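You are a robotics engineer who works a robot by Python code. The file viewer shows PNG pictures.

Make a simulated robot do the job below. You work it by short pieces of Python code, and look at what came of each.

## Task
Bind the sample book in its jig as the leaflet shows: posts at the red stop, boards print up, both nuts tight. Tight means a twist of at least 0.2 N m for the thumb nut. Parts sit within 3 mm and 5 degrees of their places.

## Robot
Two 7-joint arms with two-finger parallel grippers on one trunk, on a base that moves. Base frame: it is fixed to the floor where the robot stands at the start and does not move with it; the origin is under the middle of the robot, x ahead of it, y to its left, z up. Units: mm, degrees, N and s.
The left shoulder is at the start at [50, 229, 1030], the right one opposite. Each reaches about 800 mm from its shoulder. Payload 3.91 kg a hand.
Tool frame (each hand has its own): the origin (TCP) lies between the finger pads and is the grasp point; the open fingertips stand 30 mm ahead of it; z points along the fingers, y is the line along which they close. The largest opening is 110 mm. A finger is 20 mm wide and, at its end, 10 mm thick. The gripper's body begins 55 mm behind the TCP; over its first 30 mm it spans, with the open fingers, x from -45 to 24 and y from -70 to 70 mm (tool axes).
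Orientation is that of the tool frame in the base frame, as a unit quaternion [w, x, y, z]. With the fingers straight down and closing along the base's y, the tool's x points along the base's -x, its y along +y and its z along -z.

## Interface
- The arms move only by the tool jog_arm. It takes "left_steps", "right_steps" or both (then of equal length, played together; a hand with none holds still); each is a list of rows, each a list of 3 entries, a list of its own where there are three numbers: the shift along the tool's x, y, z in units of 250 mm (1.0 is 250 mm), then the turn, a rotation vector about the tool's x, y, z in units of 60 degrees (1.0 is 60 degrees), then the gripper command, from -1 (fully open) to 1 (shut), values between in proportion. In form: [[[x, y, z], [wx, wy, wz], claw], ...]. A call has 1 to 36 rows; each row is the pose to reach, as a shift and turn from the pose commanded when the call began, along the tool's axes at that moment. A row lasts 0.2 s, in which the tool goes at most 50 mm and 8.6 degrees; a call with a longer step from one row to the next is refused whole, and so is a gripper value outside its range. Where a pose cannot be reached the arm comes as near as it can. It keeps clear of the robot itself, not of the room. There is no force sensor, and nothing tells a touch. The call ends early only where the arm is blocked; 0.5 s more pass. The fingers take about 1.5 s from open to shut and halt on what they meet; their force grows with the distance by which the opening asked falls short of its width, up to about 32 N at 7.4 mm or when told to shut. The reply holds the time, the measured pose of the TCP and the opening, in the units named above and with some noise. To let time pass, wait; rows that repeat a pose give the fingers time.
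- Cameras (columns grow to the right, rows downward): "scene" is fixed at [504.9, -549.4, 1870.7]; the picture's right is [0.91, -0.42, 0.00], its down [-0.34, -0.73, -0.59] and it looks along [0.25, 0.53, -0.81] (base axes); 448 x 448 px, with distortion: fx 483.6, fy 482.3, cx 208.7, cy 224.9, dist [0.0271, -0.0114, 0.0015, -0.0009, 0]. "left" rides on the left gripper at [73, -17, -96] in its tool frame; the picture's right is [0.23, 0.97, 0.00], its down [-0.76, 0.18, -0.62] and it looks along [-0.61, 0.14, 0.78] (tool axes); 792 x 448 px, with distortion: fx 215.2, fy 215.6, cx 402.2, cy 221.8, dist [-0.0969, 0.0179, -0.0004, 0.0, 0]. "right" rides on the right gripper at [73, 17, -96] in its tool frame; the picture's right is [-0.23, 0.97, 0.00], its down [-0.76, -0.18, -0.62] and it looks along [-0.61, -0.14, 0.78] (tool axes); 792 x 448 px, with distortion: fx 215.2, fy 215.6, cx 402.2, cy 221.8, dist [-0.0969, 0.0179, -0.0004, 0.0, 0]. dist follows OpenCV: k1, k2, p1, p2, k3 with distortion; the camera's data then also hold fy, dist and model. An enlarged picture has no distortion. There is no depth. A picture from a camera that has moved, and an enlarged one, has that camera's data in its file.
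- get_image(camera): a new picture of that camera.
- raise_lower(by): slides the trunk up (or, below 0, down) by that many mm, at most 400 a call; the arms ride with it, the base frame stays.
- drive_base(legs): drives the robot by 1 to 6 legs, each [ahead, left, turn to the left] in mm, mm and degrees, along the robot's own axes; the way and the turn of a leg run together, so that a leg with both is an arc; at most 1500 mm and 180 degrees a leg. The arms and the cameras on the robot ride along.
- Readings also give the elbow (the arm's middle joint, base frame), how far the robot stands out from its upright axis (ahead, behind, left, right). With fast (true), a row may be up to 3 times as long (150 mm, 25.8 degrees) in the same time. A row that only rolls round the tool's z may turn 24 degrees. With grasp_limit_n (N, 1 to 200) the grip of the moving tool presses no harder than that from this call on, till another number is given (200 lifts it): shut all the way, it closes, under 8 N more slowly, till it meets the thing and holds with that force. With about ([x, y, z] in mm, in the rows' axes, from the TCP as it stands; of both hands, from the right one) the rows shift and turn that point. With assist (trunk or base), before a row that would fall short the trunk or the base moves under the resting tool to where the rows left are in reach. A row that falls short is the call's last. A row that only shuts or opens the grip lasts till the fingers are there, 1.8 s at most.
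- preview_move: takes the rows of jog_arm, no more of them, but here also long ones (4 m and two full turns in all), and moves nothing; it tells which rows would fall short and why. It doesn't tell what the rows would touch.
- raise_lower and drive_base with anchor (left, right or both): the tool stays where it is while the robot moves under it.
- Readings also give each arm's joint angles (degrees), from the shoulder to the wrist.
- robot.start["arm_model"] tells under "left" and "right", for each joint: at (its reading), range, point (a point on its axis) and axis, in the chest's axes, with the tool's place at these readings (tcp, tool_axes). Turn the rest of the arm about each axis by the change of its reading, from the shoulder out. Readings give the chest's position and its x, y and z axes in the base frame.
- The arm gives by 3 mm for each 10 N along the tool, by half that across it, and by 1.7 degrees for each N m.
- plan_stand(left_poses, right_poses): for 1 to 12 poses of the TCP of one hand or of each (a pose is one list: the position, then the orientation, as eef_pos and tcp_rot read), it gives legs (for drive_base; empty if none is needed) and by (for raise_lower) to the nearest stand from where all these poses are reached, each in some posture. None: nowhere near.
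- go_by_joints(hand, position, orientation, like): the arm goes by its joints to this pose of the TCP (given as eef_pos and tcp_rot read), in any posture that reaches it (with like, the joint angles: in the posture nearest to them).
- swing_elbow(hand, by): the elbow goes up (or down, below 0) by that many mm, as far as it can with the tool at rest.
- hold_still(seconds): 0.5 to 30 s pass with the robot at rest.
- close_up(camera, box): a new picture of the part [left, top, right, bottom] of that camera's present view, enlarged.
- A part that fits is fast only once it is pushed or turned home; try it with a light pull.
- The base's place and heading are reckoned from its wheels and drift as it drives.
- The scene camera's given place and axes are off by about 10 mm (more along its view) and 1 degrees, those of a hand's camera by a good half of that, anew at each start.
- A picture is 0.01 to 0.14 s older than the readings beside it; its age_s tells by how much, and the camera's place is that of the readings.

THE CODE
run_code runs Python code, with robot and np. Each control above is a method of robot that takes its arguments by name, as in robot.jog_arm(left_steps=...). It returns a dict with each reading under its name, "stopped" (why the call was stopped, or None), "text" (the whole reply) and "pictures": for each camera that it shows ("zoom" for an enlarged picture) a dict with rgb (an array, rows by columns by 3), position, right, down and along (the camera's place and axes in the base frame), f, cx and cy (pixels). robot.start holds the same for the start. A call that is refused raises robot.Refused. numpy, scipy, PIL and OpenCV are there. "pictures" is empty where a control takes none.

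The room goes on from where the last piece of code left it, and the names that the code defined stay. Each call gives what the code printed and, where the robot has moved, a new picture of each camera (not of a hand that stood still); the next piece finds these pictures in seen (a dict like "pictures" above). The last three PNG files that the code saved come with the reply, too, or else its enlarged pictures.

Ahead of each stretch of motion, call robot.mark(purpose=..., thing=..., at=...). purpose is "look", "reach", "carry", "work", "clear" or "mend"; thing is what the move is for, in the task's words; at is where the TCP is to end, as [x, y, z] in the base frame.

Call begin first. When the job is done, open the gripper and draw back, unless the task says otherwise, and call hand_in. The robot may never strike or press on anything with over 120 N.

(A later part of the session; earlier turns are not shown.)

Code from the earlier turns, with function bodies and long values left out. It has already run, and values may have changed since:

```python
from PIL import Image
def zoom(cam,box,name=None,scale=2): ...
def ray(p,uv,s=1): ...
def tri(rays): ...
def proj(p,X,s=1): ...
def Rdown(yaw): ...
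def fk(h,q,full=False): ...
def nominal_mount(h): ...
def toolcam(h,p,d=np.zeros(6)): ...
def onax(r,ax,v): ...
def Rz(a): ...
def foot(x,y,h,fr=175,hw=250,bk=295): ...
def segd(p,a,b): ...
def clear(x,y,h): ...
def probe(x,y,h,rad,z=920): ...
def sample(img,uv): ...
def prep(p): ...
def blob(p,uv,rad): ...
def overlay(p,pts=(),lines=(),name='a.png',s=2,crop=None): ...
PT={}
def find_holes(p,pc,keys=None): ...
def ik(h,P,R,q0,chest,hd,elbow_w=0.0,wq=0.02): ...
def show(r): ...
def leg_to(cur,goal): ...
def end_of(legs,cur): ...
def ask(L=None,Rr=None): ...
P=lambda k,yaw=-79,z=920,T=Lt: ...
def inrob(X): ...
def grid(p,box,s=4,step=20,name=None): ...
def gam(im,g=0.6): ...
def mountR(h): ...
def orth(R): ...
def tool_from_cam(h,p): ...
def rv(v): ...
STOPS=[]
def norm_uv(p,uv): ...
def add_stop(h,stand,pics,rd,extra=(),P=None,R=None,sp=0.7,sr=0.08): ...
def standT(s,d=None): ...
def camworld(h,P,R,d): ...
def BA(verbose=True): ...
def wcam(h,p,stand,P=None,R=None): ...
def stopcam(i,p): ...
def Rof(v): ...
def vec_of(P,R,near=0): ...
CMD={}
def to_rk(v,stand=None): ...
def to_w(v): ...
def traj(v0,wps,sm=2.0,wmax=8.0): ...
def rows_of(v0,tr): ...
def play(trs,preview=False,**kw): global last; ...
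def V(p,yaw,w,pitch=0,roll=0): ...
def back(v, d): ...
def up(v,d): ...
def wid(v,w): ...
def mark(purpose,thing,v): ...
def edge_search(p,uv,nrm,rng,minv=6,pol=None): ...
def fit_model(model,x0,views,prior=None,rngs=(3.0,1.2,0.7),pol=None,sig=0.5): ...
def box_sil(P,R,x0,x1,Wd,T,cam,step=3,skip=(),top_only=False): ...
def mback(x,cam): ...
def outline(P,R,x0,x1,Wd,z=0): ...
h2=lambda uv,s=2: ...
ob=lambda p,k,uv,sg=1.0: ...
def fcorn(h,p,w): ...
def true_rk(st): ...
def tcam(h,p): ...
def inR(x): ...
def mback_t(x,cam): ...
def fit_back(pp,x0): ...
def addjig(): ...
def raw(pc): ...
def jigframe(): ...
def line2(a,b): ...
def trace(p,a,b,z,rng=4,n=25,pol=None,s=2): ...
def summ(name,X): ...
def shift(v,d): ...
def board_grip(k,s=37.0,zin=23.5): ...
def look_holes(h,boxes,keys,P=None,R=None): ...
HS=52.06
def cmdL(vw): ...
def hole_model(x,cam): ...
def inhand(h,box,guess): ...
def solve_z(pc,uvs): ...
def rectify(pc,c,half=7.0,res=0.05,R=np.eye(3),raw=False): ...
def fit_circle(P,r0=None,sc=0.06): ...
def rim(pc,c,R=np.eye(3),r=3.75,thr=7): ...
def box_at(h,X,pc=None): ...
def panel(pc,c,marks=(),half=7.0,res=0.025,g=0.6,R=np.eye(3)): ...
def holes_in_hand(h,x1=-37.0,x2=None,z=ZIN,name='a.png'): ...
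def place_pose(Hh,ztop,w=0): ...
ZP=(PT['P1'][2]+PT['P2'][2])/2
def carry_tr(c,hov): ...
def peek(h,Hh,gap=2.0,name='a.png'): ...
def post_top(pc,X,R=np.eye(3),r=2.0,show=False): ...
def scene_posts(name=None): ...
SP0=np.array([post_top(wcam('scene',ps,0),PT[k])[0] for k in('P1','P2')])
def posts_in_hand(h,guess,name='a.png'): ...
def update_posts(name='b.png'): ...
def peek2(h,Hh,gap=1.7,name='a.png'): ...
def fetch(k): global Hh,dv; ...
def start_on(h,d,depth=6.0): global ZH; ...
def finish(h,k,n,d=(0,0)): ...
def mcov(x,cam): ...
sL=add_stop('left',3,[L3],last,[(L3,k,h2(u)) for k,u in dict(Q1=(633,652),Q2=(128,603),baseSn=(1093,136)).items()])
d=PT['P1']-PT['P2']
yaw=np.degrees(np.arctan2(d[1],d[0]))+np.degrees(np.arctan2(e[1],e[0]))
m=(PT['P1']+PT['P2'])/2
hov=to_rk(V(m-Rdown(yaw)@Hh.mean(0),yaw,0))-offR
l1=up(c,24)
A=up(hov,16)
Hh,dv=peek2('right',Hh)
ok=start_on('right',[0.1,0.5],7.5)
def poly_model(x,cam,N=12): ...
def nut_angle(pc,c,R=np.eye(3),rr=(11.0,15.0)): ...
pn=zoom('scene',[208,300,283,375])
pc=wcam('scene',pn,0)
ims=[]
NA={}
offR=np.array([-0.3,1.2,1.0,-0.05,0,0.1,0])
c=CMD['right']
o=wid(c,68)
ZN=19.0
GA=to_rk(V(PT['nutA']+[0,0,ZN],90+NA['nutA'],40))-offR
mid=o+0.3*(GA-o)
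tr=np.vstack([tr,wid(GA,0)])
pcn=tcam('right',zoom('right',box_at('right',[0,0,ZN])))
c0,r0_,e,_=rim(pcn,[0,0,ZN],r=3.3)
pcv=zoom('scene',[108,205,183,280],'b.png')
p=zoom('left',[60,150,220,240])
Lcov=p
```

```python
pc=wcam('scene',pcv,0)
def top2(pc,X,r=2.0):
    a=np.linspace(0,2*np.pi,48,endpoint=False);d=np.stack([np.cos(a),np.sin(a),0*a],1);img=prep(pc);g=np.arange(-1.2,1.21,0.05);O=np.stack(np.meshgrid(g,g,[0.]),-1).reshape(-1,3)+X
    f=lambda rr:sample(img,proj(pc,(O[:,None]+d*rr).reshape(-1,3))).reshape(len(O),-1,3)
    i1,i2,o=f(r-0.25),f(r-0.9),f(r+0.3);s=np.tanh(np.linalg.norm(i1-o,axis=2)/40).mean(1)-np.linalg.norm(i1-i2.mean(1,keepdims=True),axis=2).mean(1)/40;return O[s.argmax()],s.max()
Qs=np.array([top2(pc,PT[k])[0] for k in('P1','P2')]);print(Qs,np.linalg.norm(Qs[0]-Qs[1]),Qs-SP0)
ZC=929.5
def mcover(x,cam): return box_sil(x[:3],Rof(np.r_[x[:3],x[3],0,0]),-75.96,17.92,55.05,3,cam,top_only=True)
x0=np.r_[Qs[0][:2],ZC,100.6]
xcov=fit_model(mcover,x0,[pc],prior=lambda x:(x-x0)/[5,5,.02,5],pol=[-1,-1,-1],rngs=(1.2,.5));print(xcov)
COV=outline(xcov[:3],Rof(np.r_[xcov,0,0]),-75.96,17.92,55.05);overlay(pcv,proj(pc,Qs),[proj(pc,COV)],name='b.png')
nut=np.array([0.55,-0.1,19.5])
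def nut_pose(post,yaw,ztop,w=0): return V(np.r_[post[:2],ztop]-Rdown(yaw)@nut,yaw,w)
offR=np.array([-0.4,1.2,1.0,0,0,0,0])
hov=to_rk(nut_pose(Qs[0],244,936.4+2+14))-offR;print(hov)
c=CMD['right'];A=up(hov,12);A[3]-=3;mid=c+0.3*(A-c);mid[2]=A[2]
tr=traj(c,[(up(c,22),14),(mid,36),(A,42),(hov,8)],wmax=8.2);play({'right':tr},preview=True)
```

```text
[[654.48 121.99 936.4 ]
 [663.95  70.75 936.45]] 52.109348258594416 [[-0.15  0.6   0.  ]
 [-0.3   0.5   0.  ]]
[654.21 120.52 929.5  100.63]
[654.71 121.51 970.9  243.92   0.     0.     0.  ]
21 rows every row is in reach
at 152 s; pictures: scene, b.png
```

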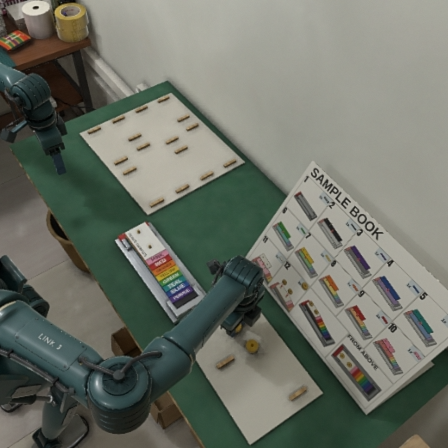

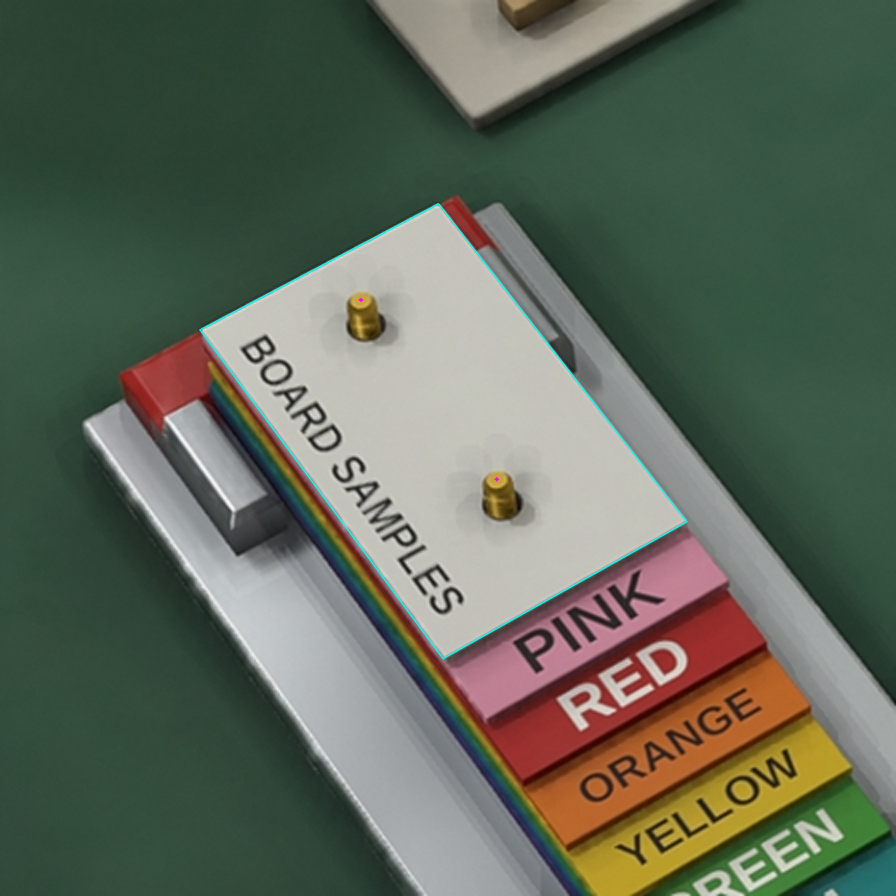

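```python
mark('carry','first thumb nut onto the post at the stop',up(hov,-8))
r=play({'right':tr})
Rn=zoom('right',[250,30,560,290]);Ln=zoom('left',[60,150,220,240])
pcw=wcam('right',Rn,3)
overlay(dict(Rn,rgb=gam(Rn['rgb'],.9)),proj(pcw,Qs),[proj(pcw,COV)],name='a.png');overlay(dict(Ln,rgb=gam(Ln['rgb'],.8)),name='b.png')
zoom('scene',[208,300,283,375],'c.png')
```

```text
right rows 21 cmd [654.71 121.51 970.9  243.92   0.     0.     0.  ] err [-1.31  1.99  1.3  -0.17  0.16  0.04] w 24.7 q [106.5, 45.0, -107.9, 113.7, -81.7, 80.1, -159.1] chest [208.2, 156.4, 1153.4]
at 157 s; pictures: scene, right, a.png, b.png, c.png
```

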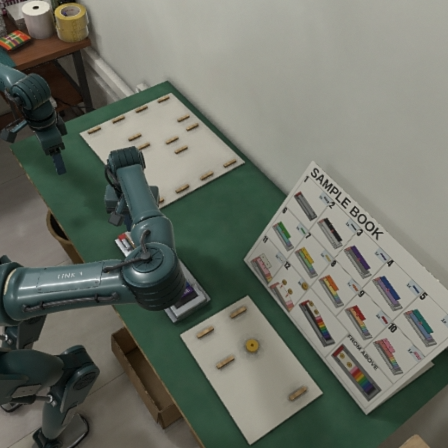

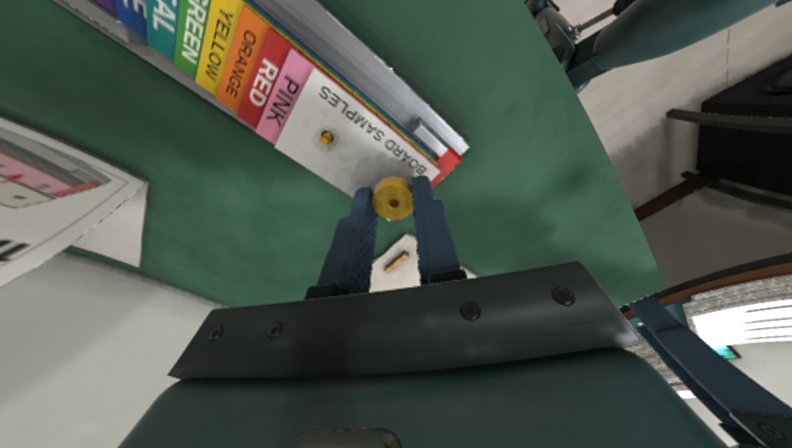

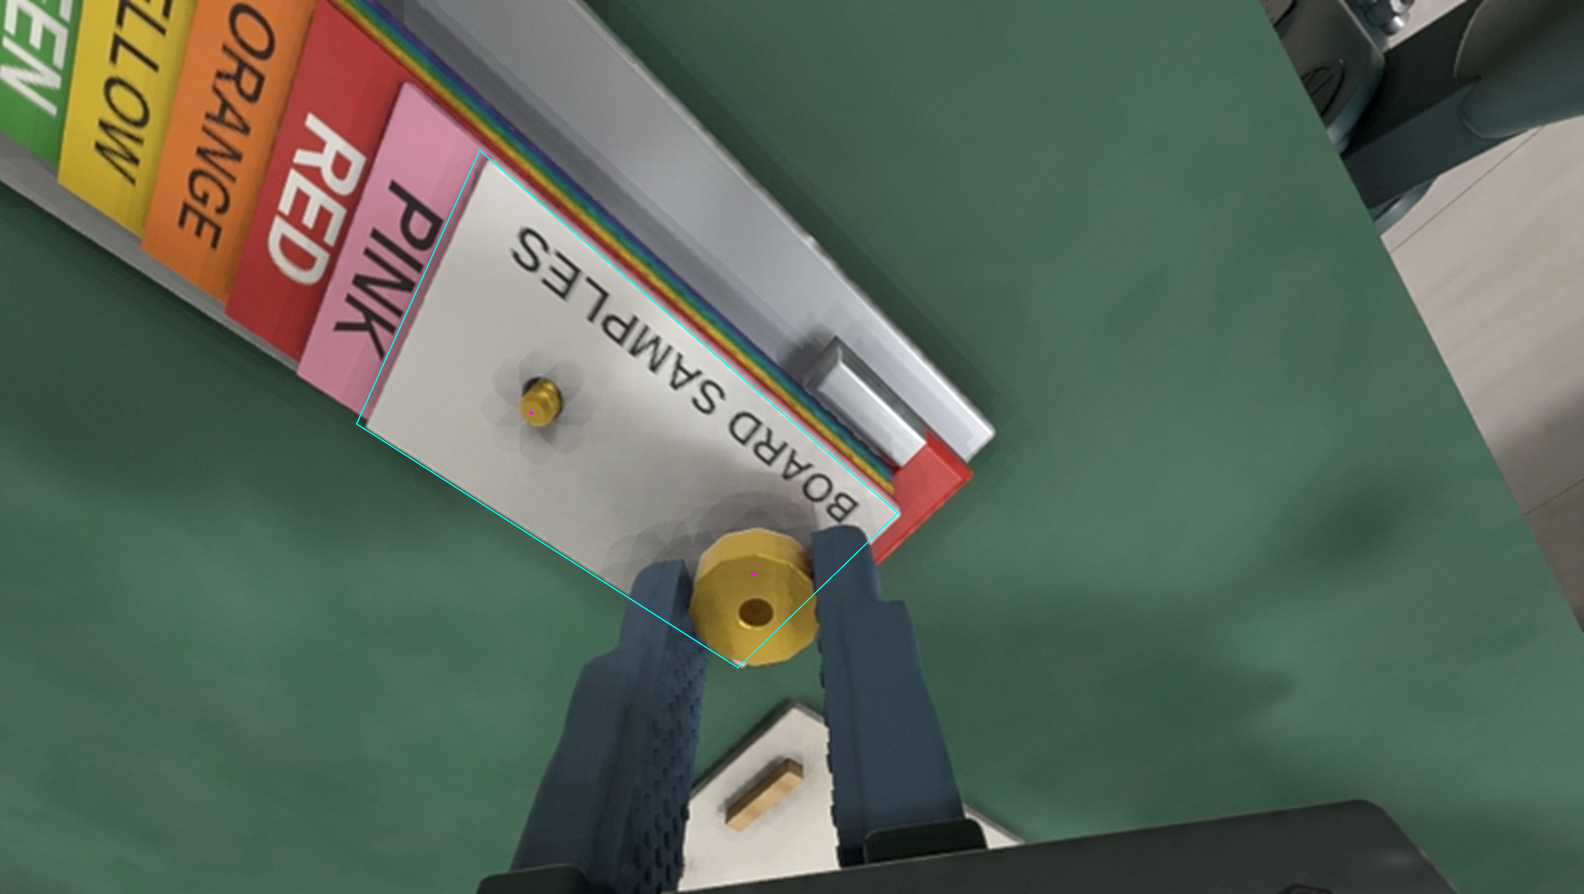

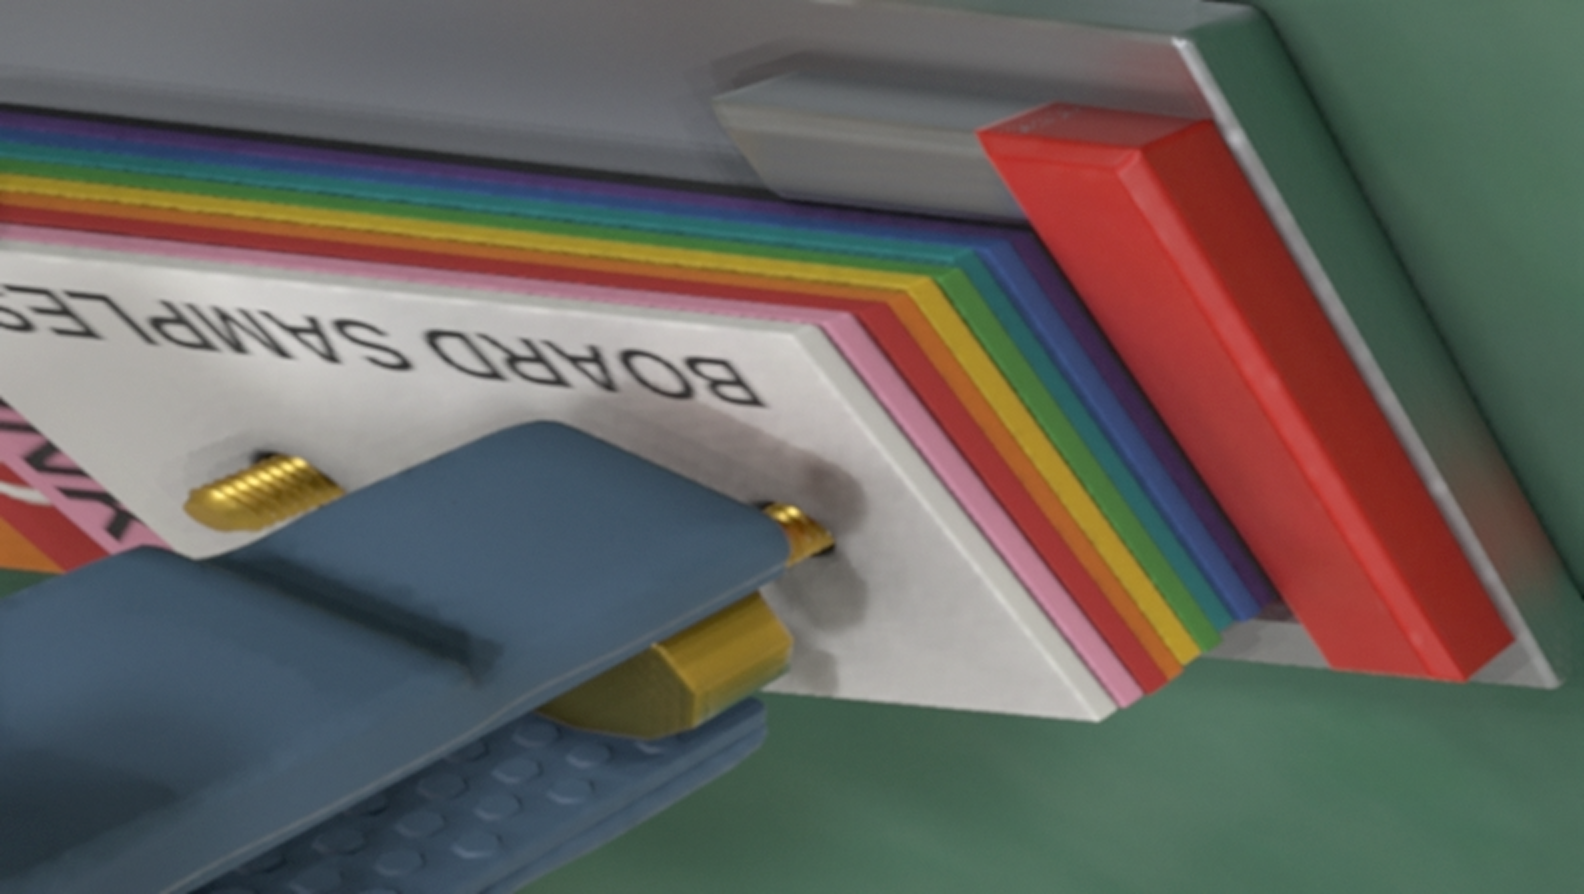

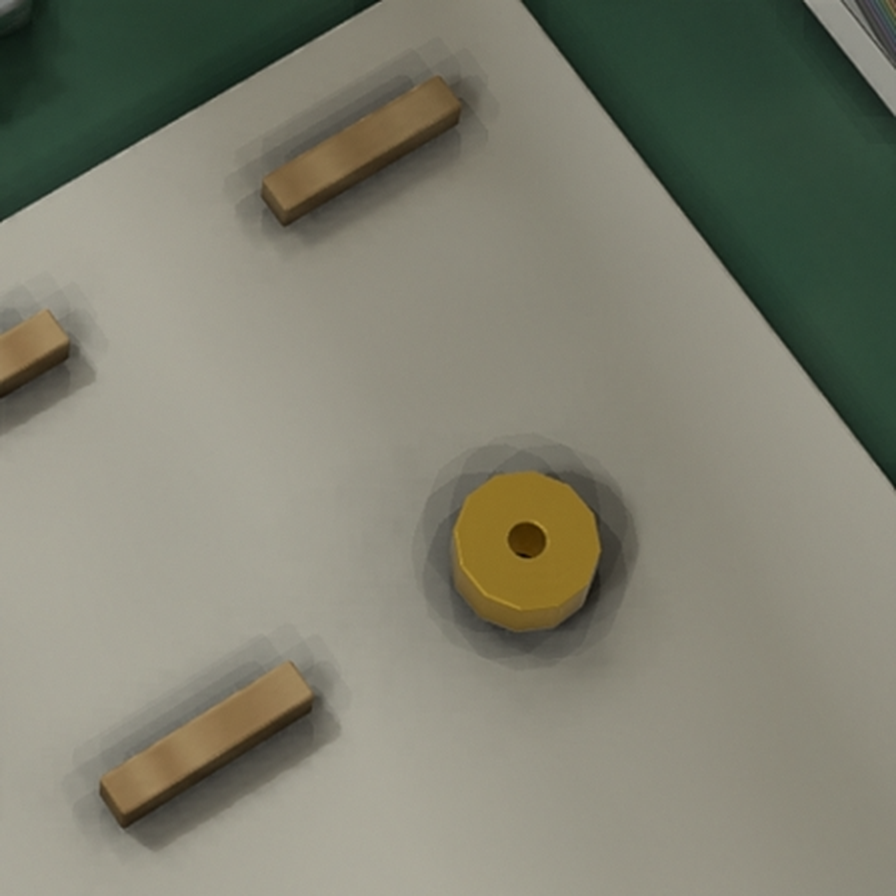

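```python
def cover_in_hand(guessP,boxes,mask=None):
    "fit the cover in the right tool frame; returns centre of hole 1 on the top face and the cover's axes"
    c=to_w(CMD['right']+offR);Rt=Rof(c);Rc=Rt.T@Rof(np.r_[xcov,0,0]);P=Rt.T@(np.r_[xcov[:2],guessP]-c[:3])
    vs=[tcam('right',zoom('right',b)) for b in boxes]
    def vis(X,q):
        o=vs[0]['position'];Y=o+(X-o)*((24-o[2])/(X[:,2:]-o[2]));return ~((np.abs(Y[:,1])<27)&(Y[:,0]<19))
    for v in vs: v['mask']=vis
    m=lambda x,cam:box_sil(x[:3],rv(x[3:6])@Rc,-75.96,17.92,55.05,3,cam,top_only=True);x0=np.r_[P,0,0,0]
    x=fit_model(m,x0,vs,prior=lambda x:(x-x0)/[5,5,5,.1,.1,2],pol=[-1,-1,-1],rngs=(2.5,1.0,.4));print('cover',x,'moved',x-x0,[(len(r),np.median(np.abs(r)).round(2)) for r in fit_model.res])
    return x[:3],rv(x[3:6])@Rc,vs
Pcv,Rcv,vs=cover_in_hand(928.5,[[265,60,455,215]]);M=fit_model.M[0]
h2c=Pcv+Rcv@[-HS,0,0];pc2=tcam('right',zoom('right',box_at('right',h2c)));q,s=top2(pc2,h2c-Rcv[:,2]*8);print(q,s,Rcv.T@(q-h2c))
overlay(vs[0],list(M[0][M[2]])+[proj(vs[0],q)],[proj(vs[0],outline(Pcv,Rcv,-75.96,17.92,55.05))],name='a.png')
Image.fromarray(np.hstack([panel(pc2,q,[(q,2,(0,255,255))],R=Rcv),panel(pc2,h2c,[(h2c,3.8,(0,255,255))],R=Rcv)])).save('b.png')
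# both rays in the cover's frame
Rw=Rof(np.r_[xcov,0,0]);sc_=wcam('scene',pcv,0)
def loc(o,X,P,R): o=R.T@(o-P);X=R.T@(X-P);d=X-o;return o,d/np.linalg.norm(d)
print(tri([loc(sc_['position'],Qs[1],xcov[:3],Rw),loc(pc2['position'],q,Pcv,Rcv)]))
pcn=tcam('right',zoom('right',box_at('right',[0,0,ZN])));c0,r0_,e,_=rim(pcn,[0.5,0,19.5],r=3.3);print('nut',c0,r0_,nut_angle(pcn,c0))
```

```text
cover [ 0.59  0.72 41.73  0.   -0.   -0.36] moved [-1.4   1.21 -1.67  0.   -0.   -0.36] [(118, np.float64(0.12))]
[ 42.02 -30.96  33.73] 0.5107912617043368 [-0.09  0.37 -8.  ]
(array([-52.08,  -0.21,  -9.16]), [0.0, 0.0])
nut [ 0.56 -0.09 19.5 ] 3.388481397281661 (np.float64(0.8056873483783751), np.float64(29.5), np.float64(12.599999999999994))
at 157 s; pictures: a.png, b.png
```

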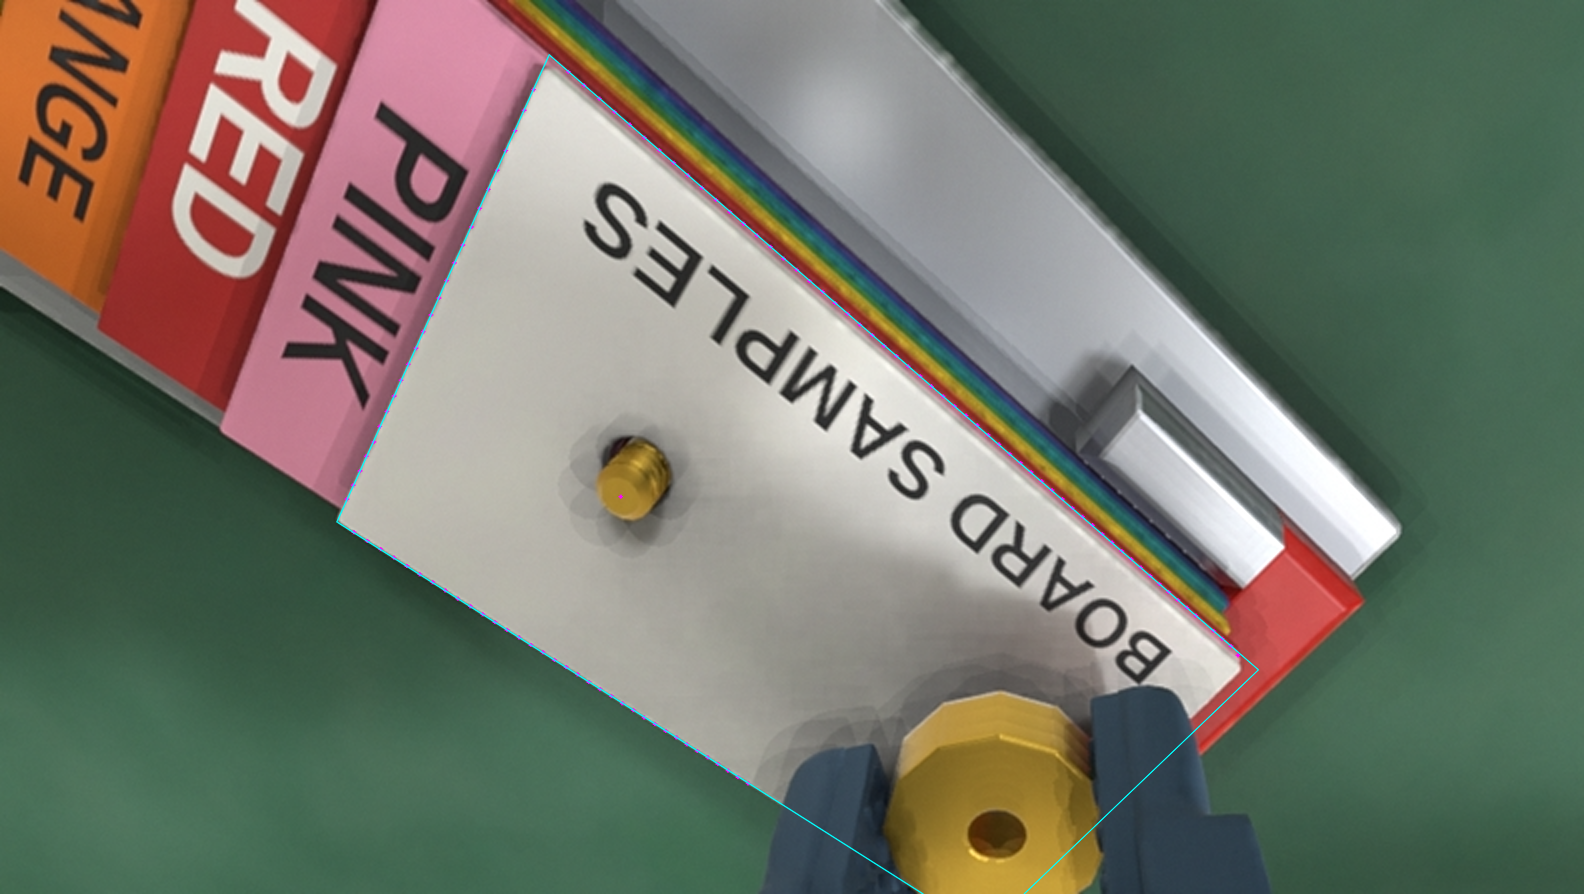

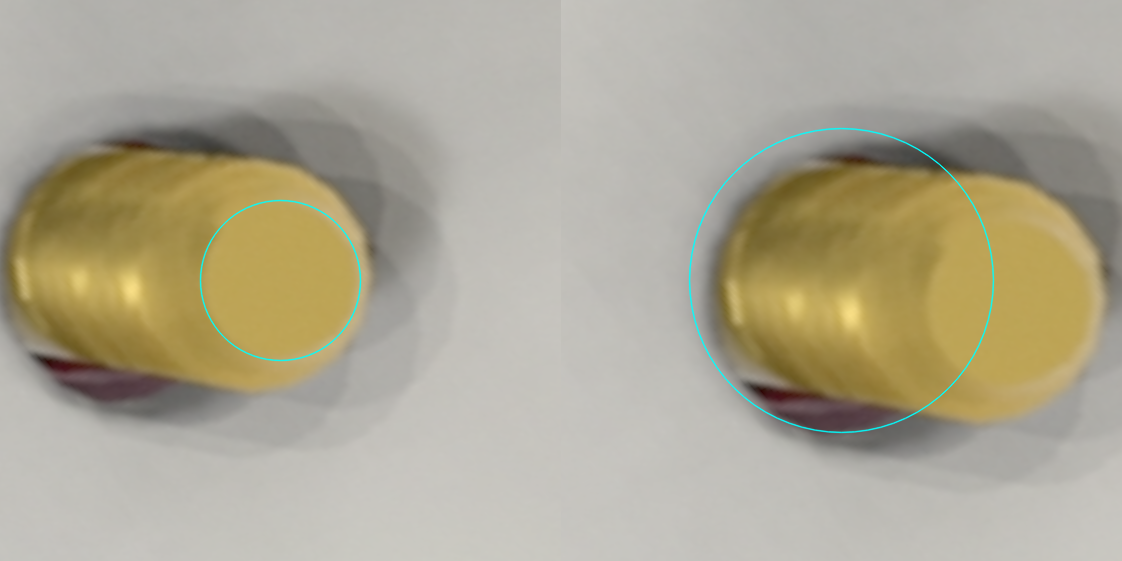

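```python
def cover_in_hand(boxes,z=928.3,x0=None,rngs=(1.6,0.8,.4),hide=None):
    c=to_w(CMD['right']+offR);Rt=Rof(c);Rc=Rt.T@Rof(np.r_[xcov,0,0]);P=Rt.T@(np.r_[CovXY,z]-c[:3])
    vs=[tcam('right',zoom('right',b)) for b in boxes]
    def vis(X,q):
        o=vs[0]['position'];Y=o+(X-o)*((28-o[2])/(X[:,2:]-o[2]));m=~((np.abs(Y[:,1])<24.5)&(Y[:,0]<14));return m if hide is None else m&hide(X)
    for v in vs: v['mask']=vis
    m=lambda x,cam:box_sil(x[:3],rv(x[3:6])@Rc,-75.96,17.92,55.05,2.9,cam);x0=np.r_[P,0,0,0] if x0 is None else x0
    x=fit_model(m,x0,vs,prior=lambda x:(x-x0)/[5,5,5,.1,.1,2],pol=[0,-1,-.5],rngs=rngs);print('cover',x,'moved',x-x0,[(len(r),np.median(np.abs(r)).round(2)) for r in fit_model.res])
    return x[:3],rv(x[3:6])@Rc,vs
CovXY=Qs[0][:2]+[0,-0.4]
Pcv,Rcv,vs=cover_in_hand([[265,60,455,215]]);M=fit_model.M[0]
h2c=Pcv+Rcv@[-HS,0,0];q,s=top2(pc2,onax(ray(pc2,proj(pc2,q)),2,h2c[2]-8));print(q,s,Rcv.T@(q-h2c))
overlay(vs[0],list(M[0][M[2]])+[proj(vs[0],q)],[proj(vs[0],outline(Pcv,Rcv,-75.96,17.92,55.05))],name='a.png')
Image.fromarray(np.hstack([panel(pc2,q,[(q,2,(0,255,255))],R=Rcv),panel(pc2,h2c,[(h2c,3.8,(0,255,255))],R=Rcv)])).save('b.png')
X,e=tri([loc(sc_['position'],Qs[1],xcov[:3],Rw),loc(pc2['position'],q,Pcv,Rcv)]);print(X,e)
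o_,d_=loc(sc_['position'],Qs[0],xcov[:3],Rw);X1=o_+d_*(X[2]-o_[2])/d_[2];print('post 1 in cover',X1,'in hand',Pcv+Rcv@X1)
```

```text
cover [ 0.26 -0.42 43.43  0.02 -0.01 -0.35] moved [-0.65 -0.15 -0.17  0.02 -0.01 -0.35] [(127, np.float64(0.1))]
[ 41.62 -31.62  35.43] 0.5290953596556287 [ 0.26  0.05 -8.  ]
[-51.75  -0.13  -8.55] [0.1, 0.1]
post 1 in cover [ 0.27  0.08 -8.55] in hand [ 0.   -0.32 34.88]
at 157 s; pictures: a.png, b.png
```

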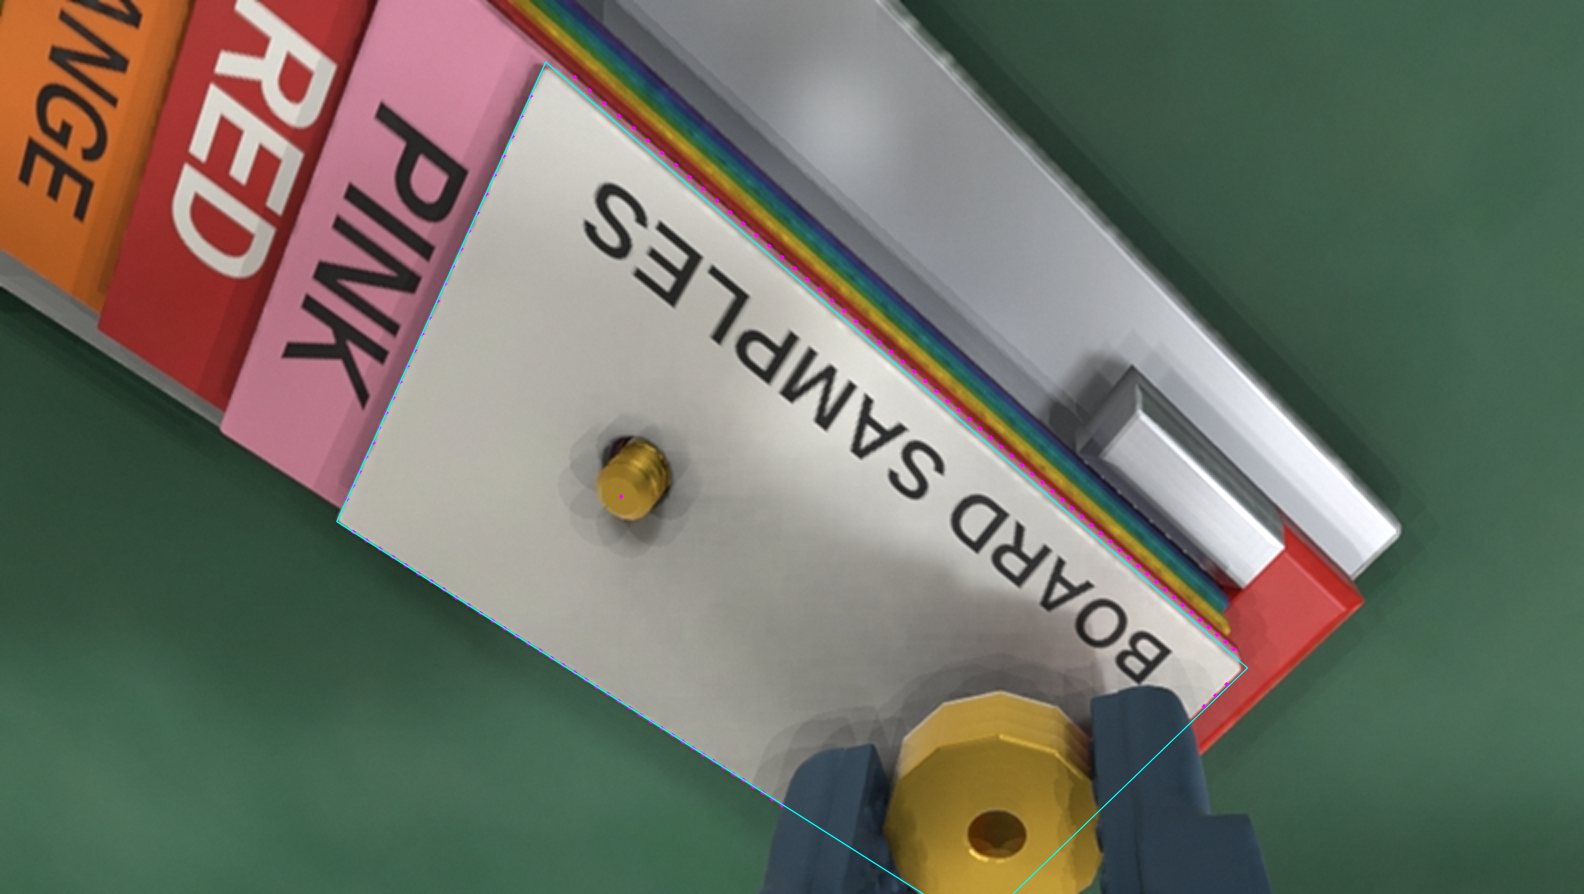

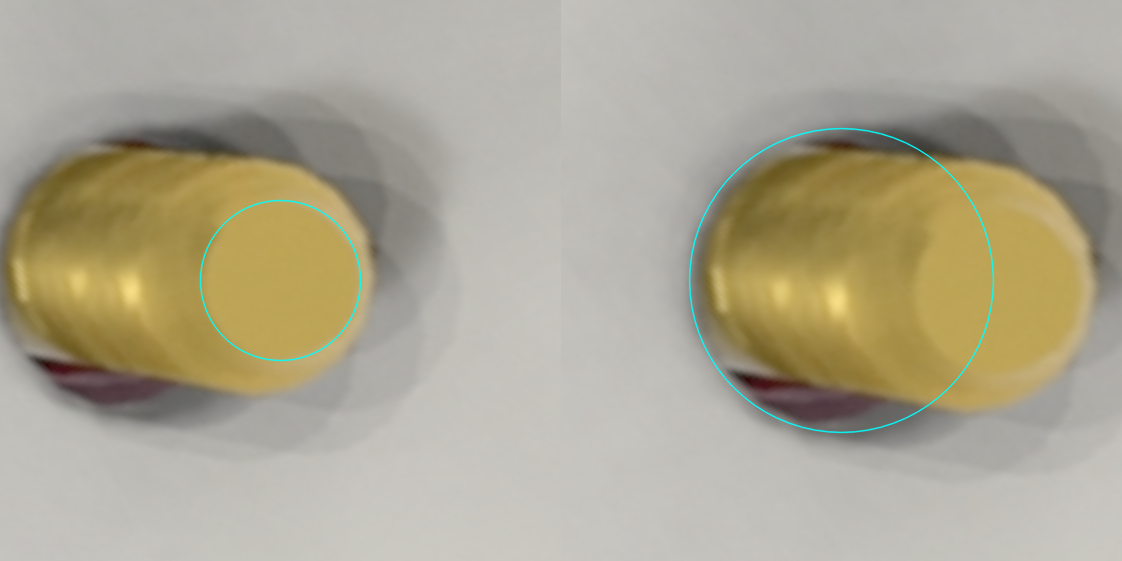

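```python
c=CMD['right'];a=shift(c,[-0.4,-0.1,0]);r=play({'right':np.vstack([a,traj(a,[(up(a,-4.2),1.5)])])})
def nut_in_hand(z=19.5,name=None):
    pcn=tcam('right',zoom('right',box_at('right',[0,0,z])));c0,r0_,e,_=rim(pcn,[0.5,0,z],r=3.35);s,ph,ra=nut_angle(pcn,c0,rr=(12.0,13.3));print('nut',c0,round(r0_,2),'phase',ph,'r',round(ra,2),round(s,2))
    im=panel(pcn,c0,[(c0,r0_,(0,255,255))],half=22,res=0.08,g=0.8)
    if name: Image.fromarray(im).save(name)
    return c0,ph,im
Pcv,Rcv,vs=cover_in_hand([[265,60,455,215]]);print('post',Pcv+Rcv@X1)
c0,ph,im=nut_in_hand(name='a.png')
Ln=zoom('left',[60,150,220,240]);overlay(dict(Ln,rgb=gam(Ln['rgb'],.8)),name='b.png');
```

```text
right rows 6 cmd [654.97 121.82 966.7  243.92   0.     0.     0.  ] err [-0.17  0.98 -0.1   0.09  0.1  -0.06] w 24.7 q [105.7, 44.8, -108.2, 113.4, -82.5, 79.5, -159.6] chest [208.3, 156.4, 1153.4]
cover [ 1.19  0.19 37.11  0.03 -0.02  0.16] moved [-0.12  0.37 -2.29  0.03 -0.02  0.16] [(128, np.float64(0.1))]
post [ 0.93  0.29 28.57]
nut [ 0.58 -0.1  19.5 ] 3.4 phase 0.5 r 12.6 0.8
at 158 s; pictures: scene, right, a.png, b.png
```

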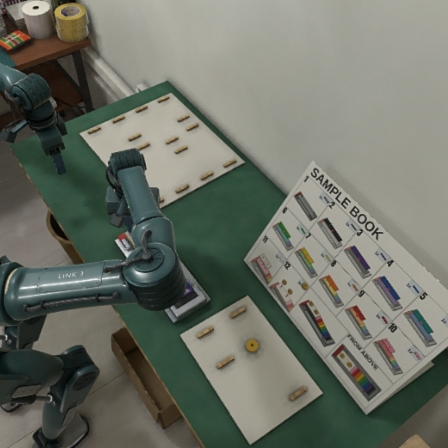

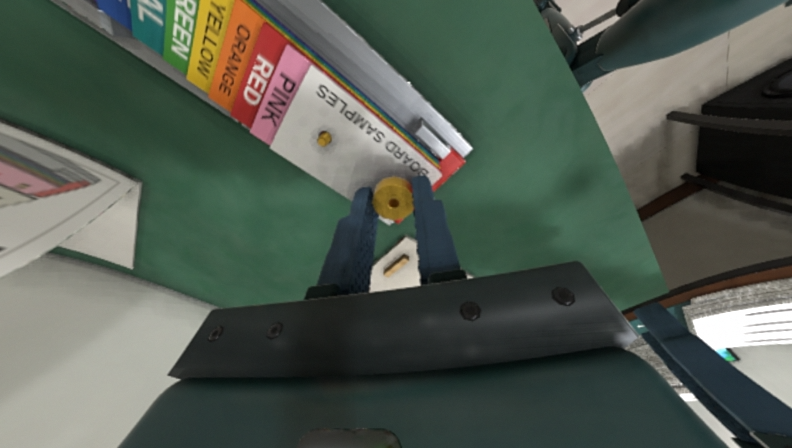

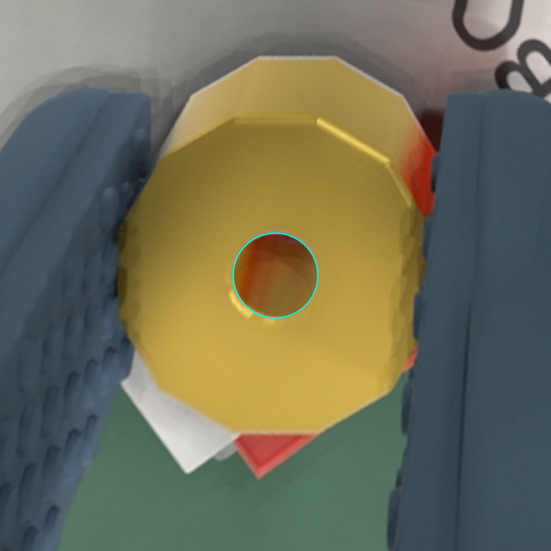

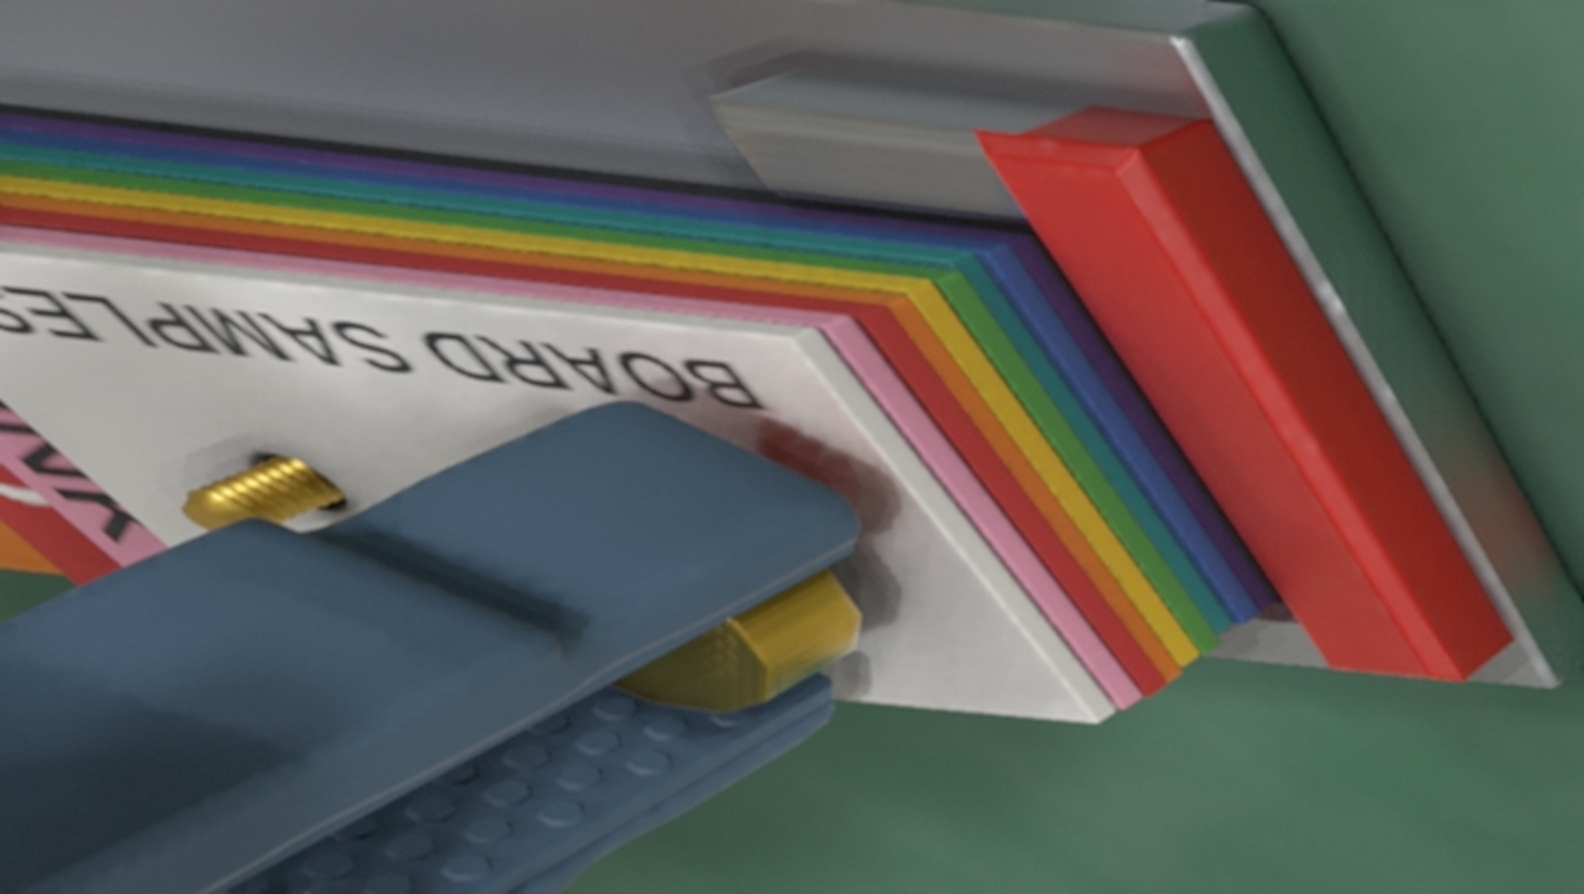

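```python
def roll_tr(c,dyaw,dz=0,rate=21,dxy=(0,0)):
    e=np.array(c,float);e[3]+=dyaw;e[2]+=dz;e[:2]+=dxy;return traj(c,[(e,10)],wmax=rate,sm=1.5)
mark('work','first thumb nut',up(CMD['right'],-3))
r=play({'right':roll_tr(CMD['right'],-322,-1.2)})
def boxes_for():
    c=to_w(CMD['right']+offR);pc=wcam('right',robot.start['pictures']['right'],None,c[:3],Rof(c));u=proj(pc,COV[:4]-[0,0,1.5])
    lo=np.clip(u.min(0)-12,0,[792,448]);hi=np.clip(u.max(0)+12,0,[792,300]);return [[int(lo[0]),int(lo[1]),int(hi[0]),int(hi[1])]]
def status():
    Pcv,Rcv,vs=cover_in_hand(boxes_for());M=fit_model.M[0];print('post',Pcv+Rcv@X1)
    overlay(vs[0],list(M[0][M[2]]),[proj(vs[0],outline(Pcv,Rcv,-75.96,17.92,55.05))],name='c.png',s=1)
    c0,ph,im=nut_in_hand(name='a.png')
    Ln=zoom('left',[60,150,220,240]);overlay(dict(Ln,rgb=gam(Ln['rgb'],.8)),name='b.png');return Pcv,Rcv,c0,ph
_=status()
```

```text
right rows 17 cmd [654.97 121.82 965.5  -78.08   0.     0.     0.  ] err [-1.07  0.78 -1.   -0.07  0.11  0.23] w 24.7 q [120.5, 39.3, -126.6, 113.9, -74.1, 66.9, 160.4] chest [207.1, 157.0, 1152.7]
cover [ 1.28 -0.19 37.33 -0.    0.   -0.21] moved [ 0.14 -0.85 -0.87 -0.    0.   -0.21] [(108, np.float64(0.1))]
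post [ 1.01 -0.27 28.78]
nut [ 0.54 -0.12 19.5 ] 3.44 phase 0.5 r 12.6 0.83
at 162 s; pictures: scene, right, c.png, a.png, b.png
```

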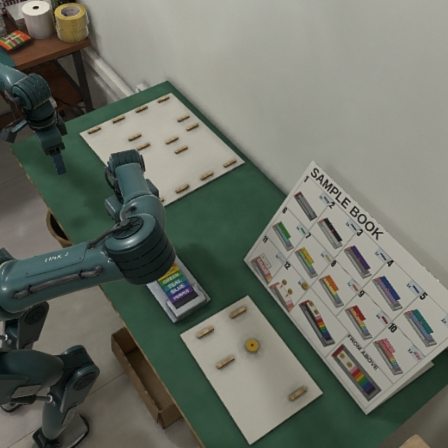

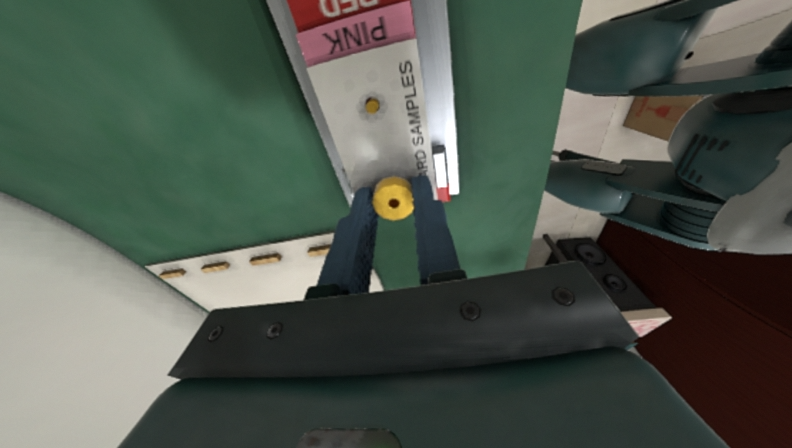

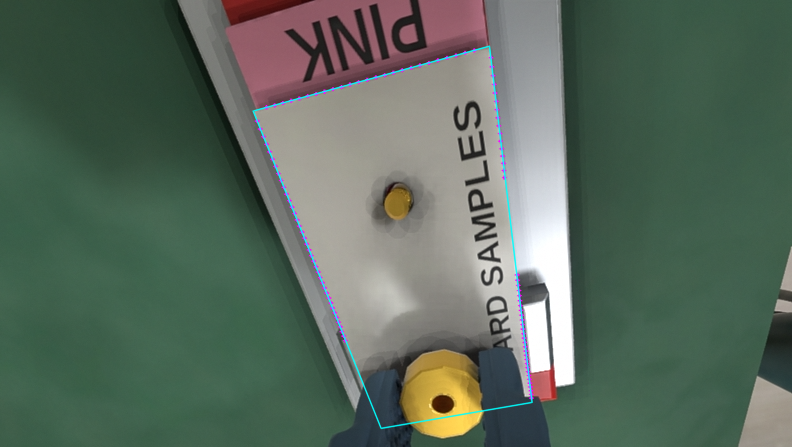

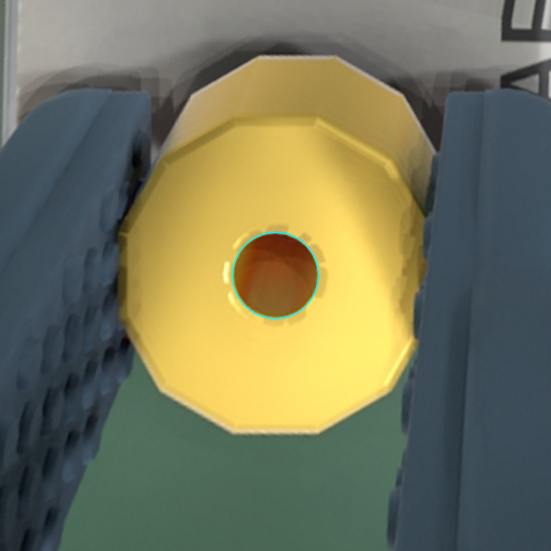

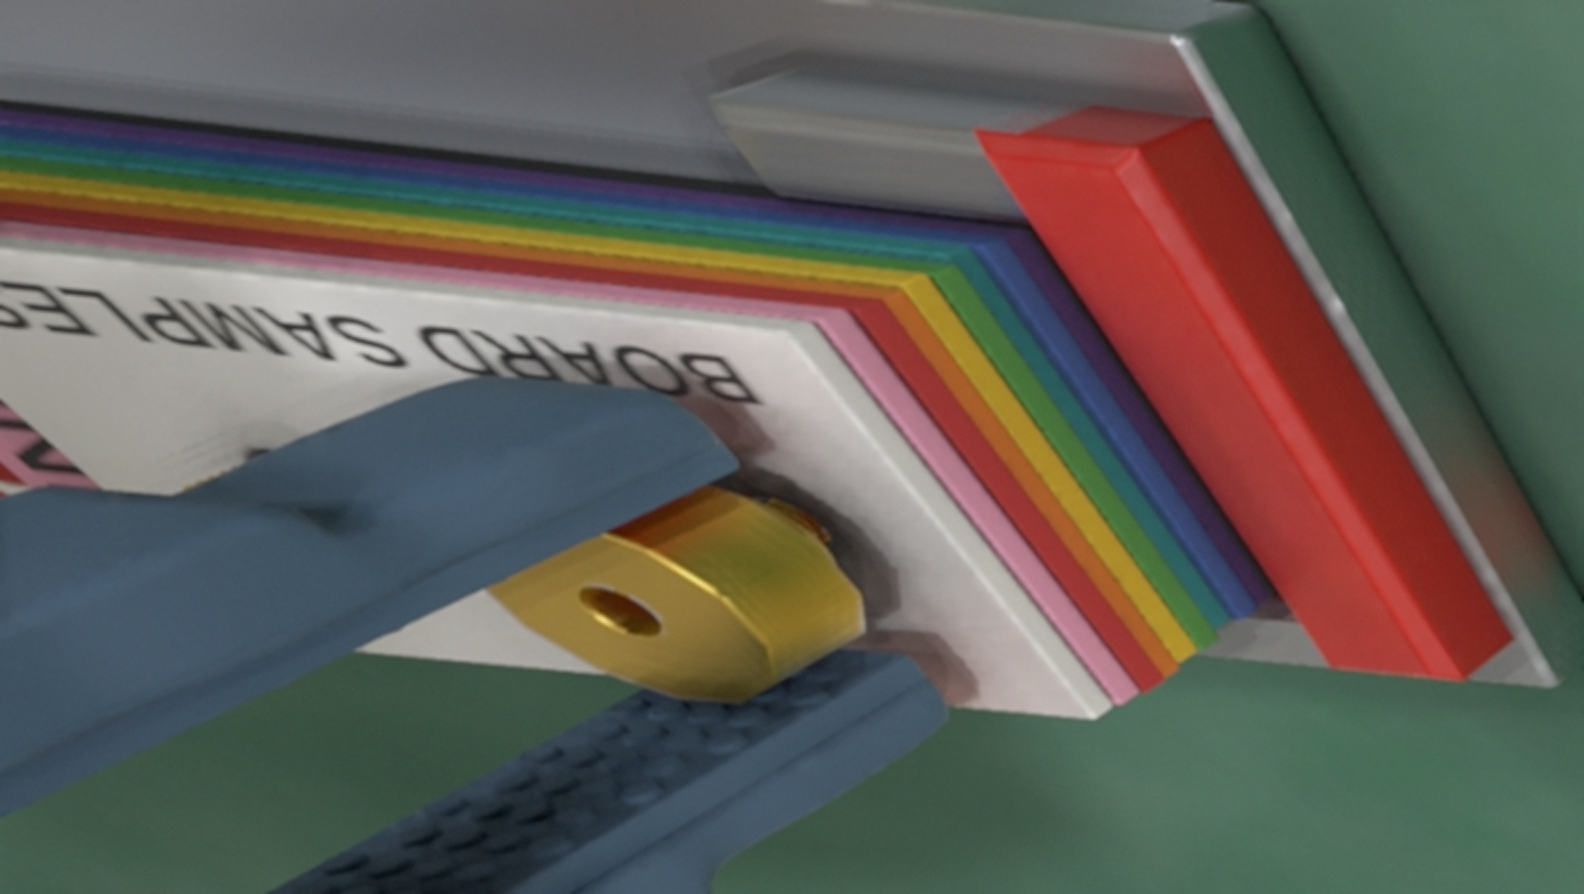

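```python
def left_now(p):
    "left camera in the world, registered on the jig's red stop (fixed)"
    return stopcam(STOPS.index(sL) if False else [i for i,s in enumerate(STOPS) if s is sL][0],p)
def nut_z_left(p,uv,post):
    o,d=ray(left_now(p),uv,2);t=(post[:2]-o[:2])@d[:2]/(d[:2]@d[:2]);X=o+d*t;return X[2],np.linalg.norm(X[:2]-post[:2])
Ln=zoom('left',[60,150,220,240]);print('nut top before opening',nut_z_left(Ln,(620,611),Qs[0]),'post top',nut_z_left(Lcov,(718,561),Qs[0]))
c=CMD['right'];o=wid(c,35)
r=play({'right':np.vstack([o,roll_tr(o,330,0,rate=23)])})
_=status()
```

```text
nut top before opening (np.float64(946.1074270268838), np.float64(0.17071560814477732)) post top (np.float64(936.3977241141566), np.float64(0.18443889827087553))
right rows 17 cmd [654.97 121.82 965.5  251.92   0.     0.    35.  ] err [-0.97  0.68 -0.8   0.1  -0.09  0.07] w 34.6 q [104.1, 45.4, -106.7, 113.8, -83.6, 80.0, -167.2] chest [207.5, 155.4, 1154.1]
cover [ 1.04 -0.5  36.76  0.    0.   -0.09] moved [-0.28 -0.51 -1.44  0.    0.   -0.09] [(121, np.float64(0.07))]
post [ 0.77 -0.44 28.22]
nut [ 0.51 -0.36 19.5 ] 3.4 phase 0.5 r 12.6 0.9
at 166 s; pictures: scene, right, c.png, a.png, b.png
```

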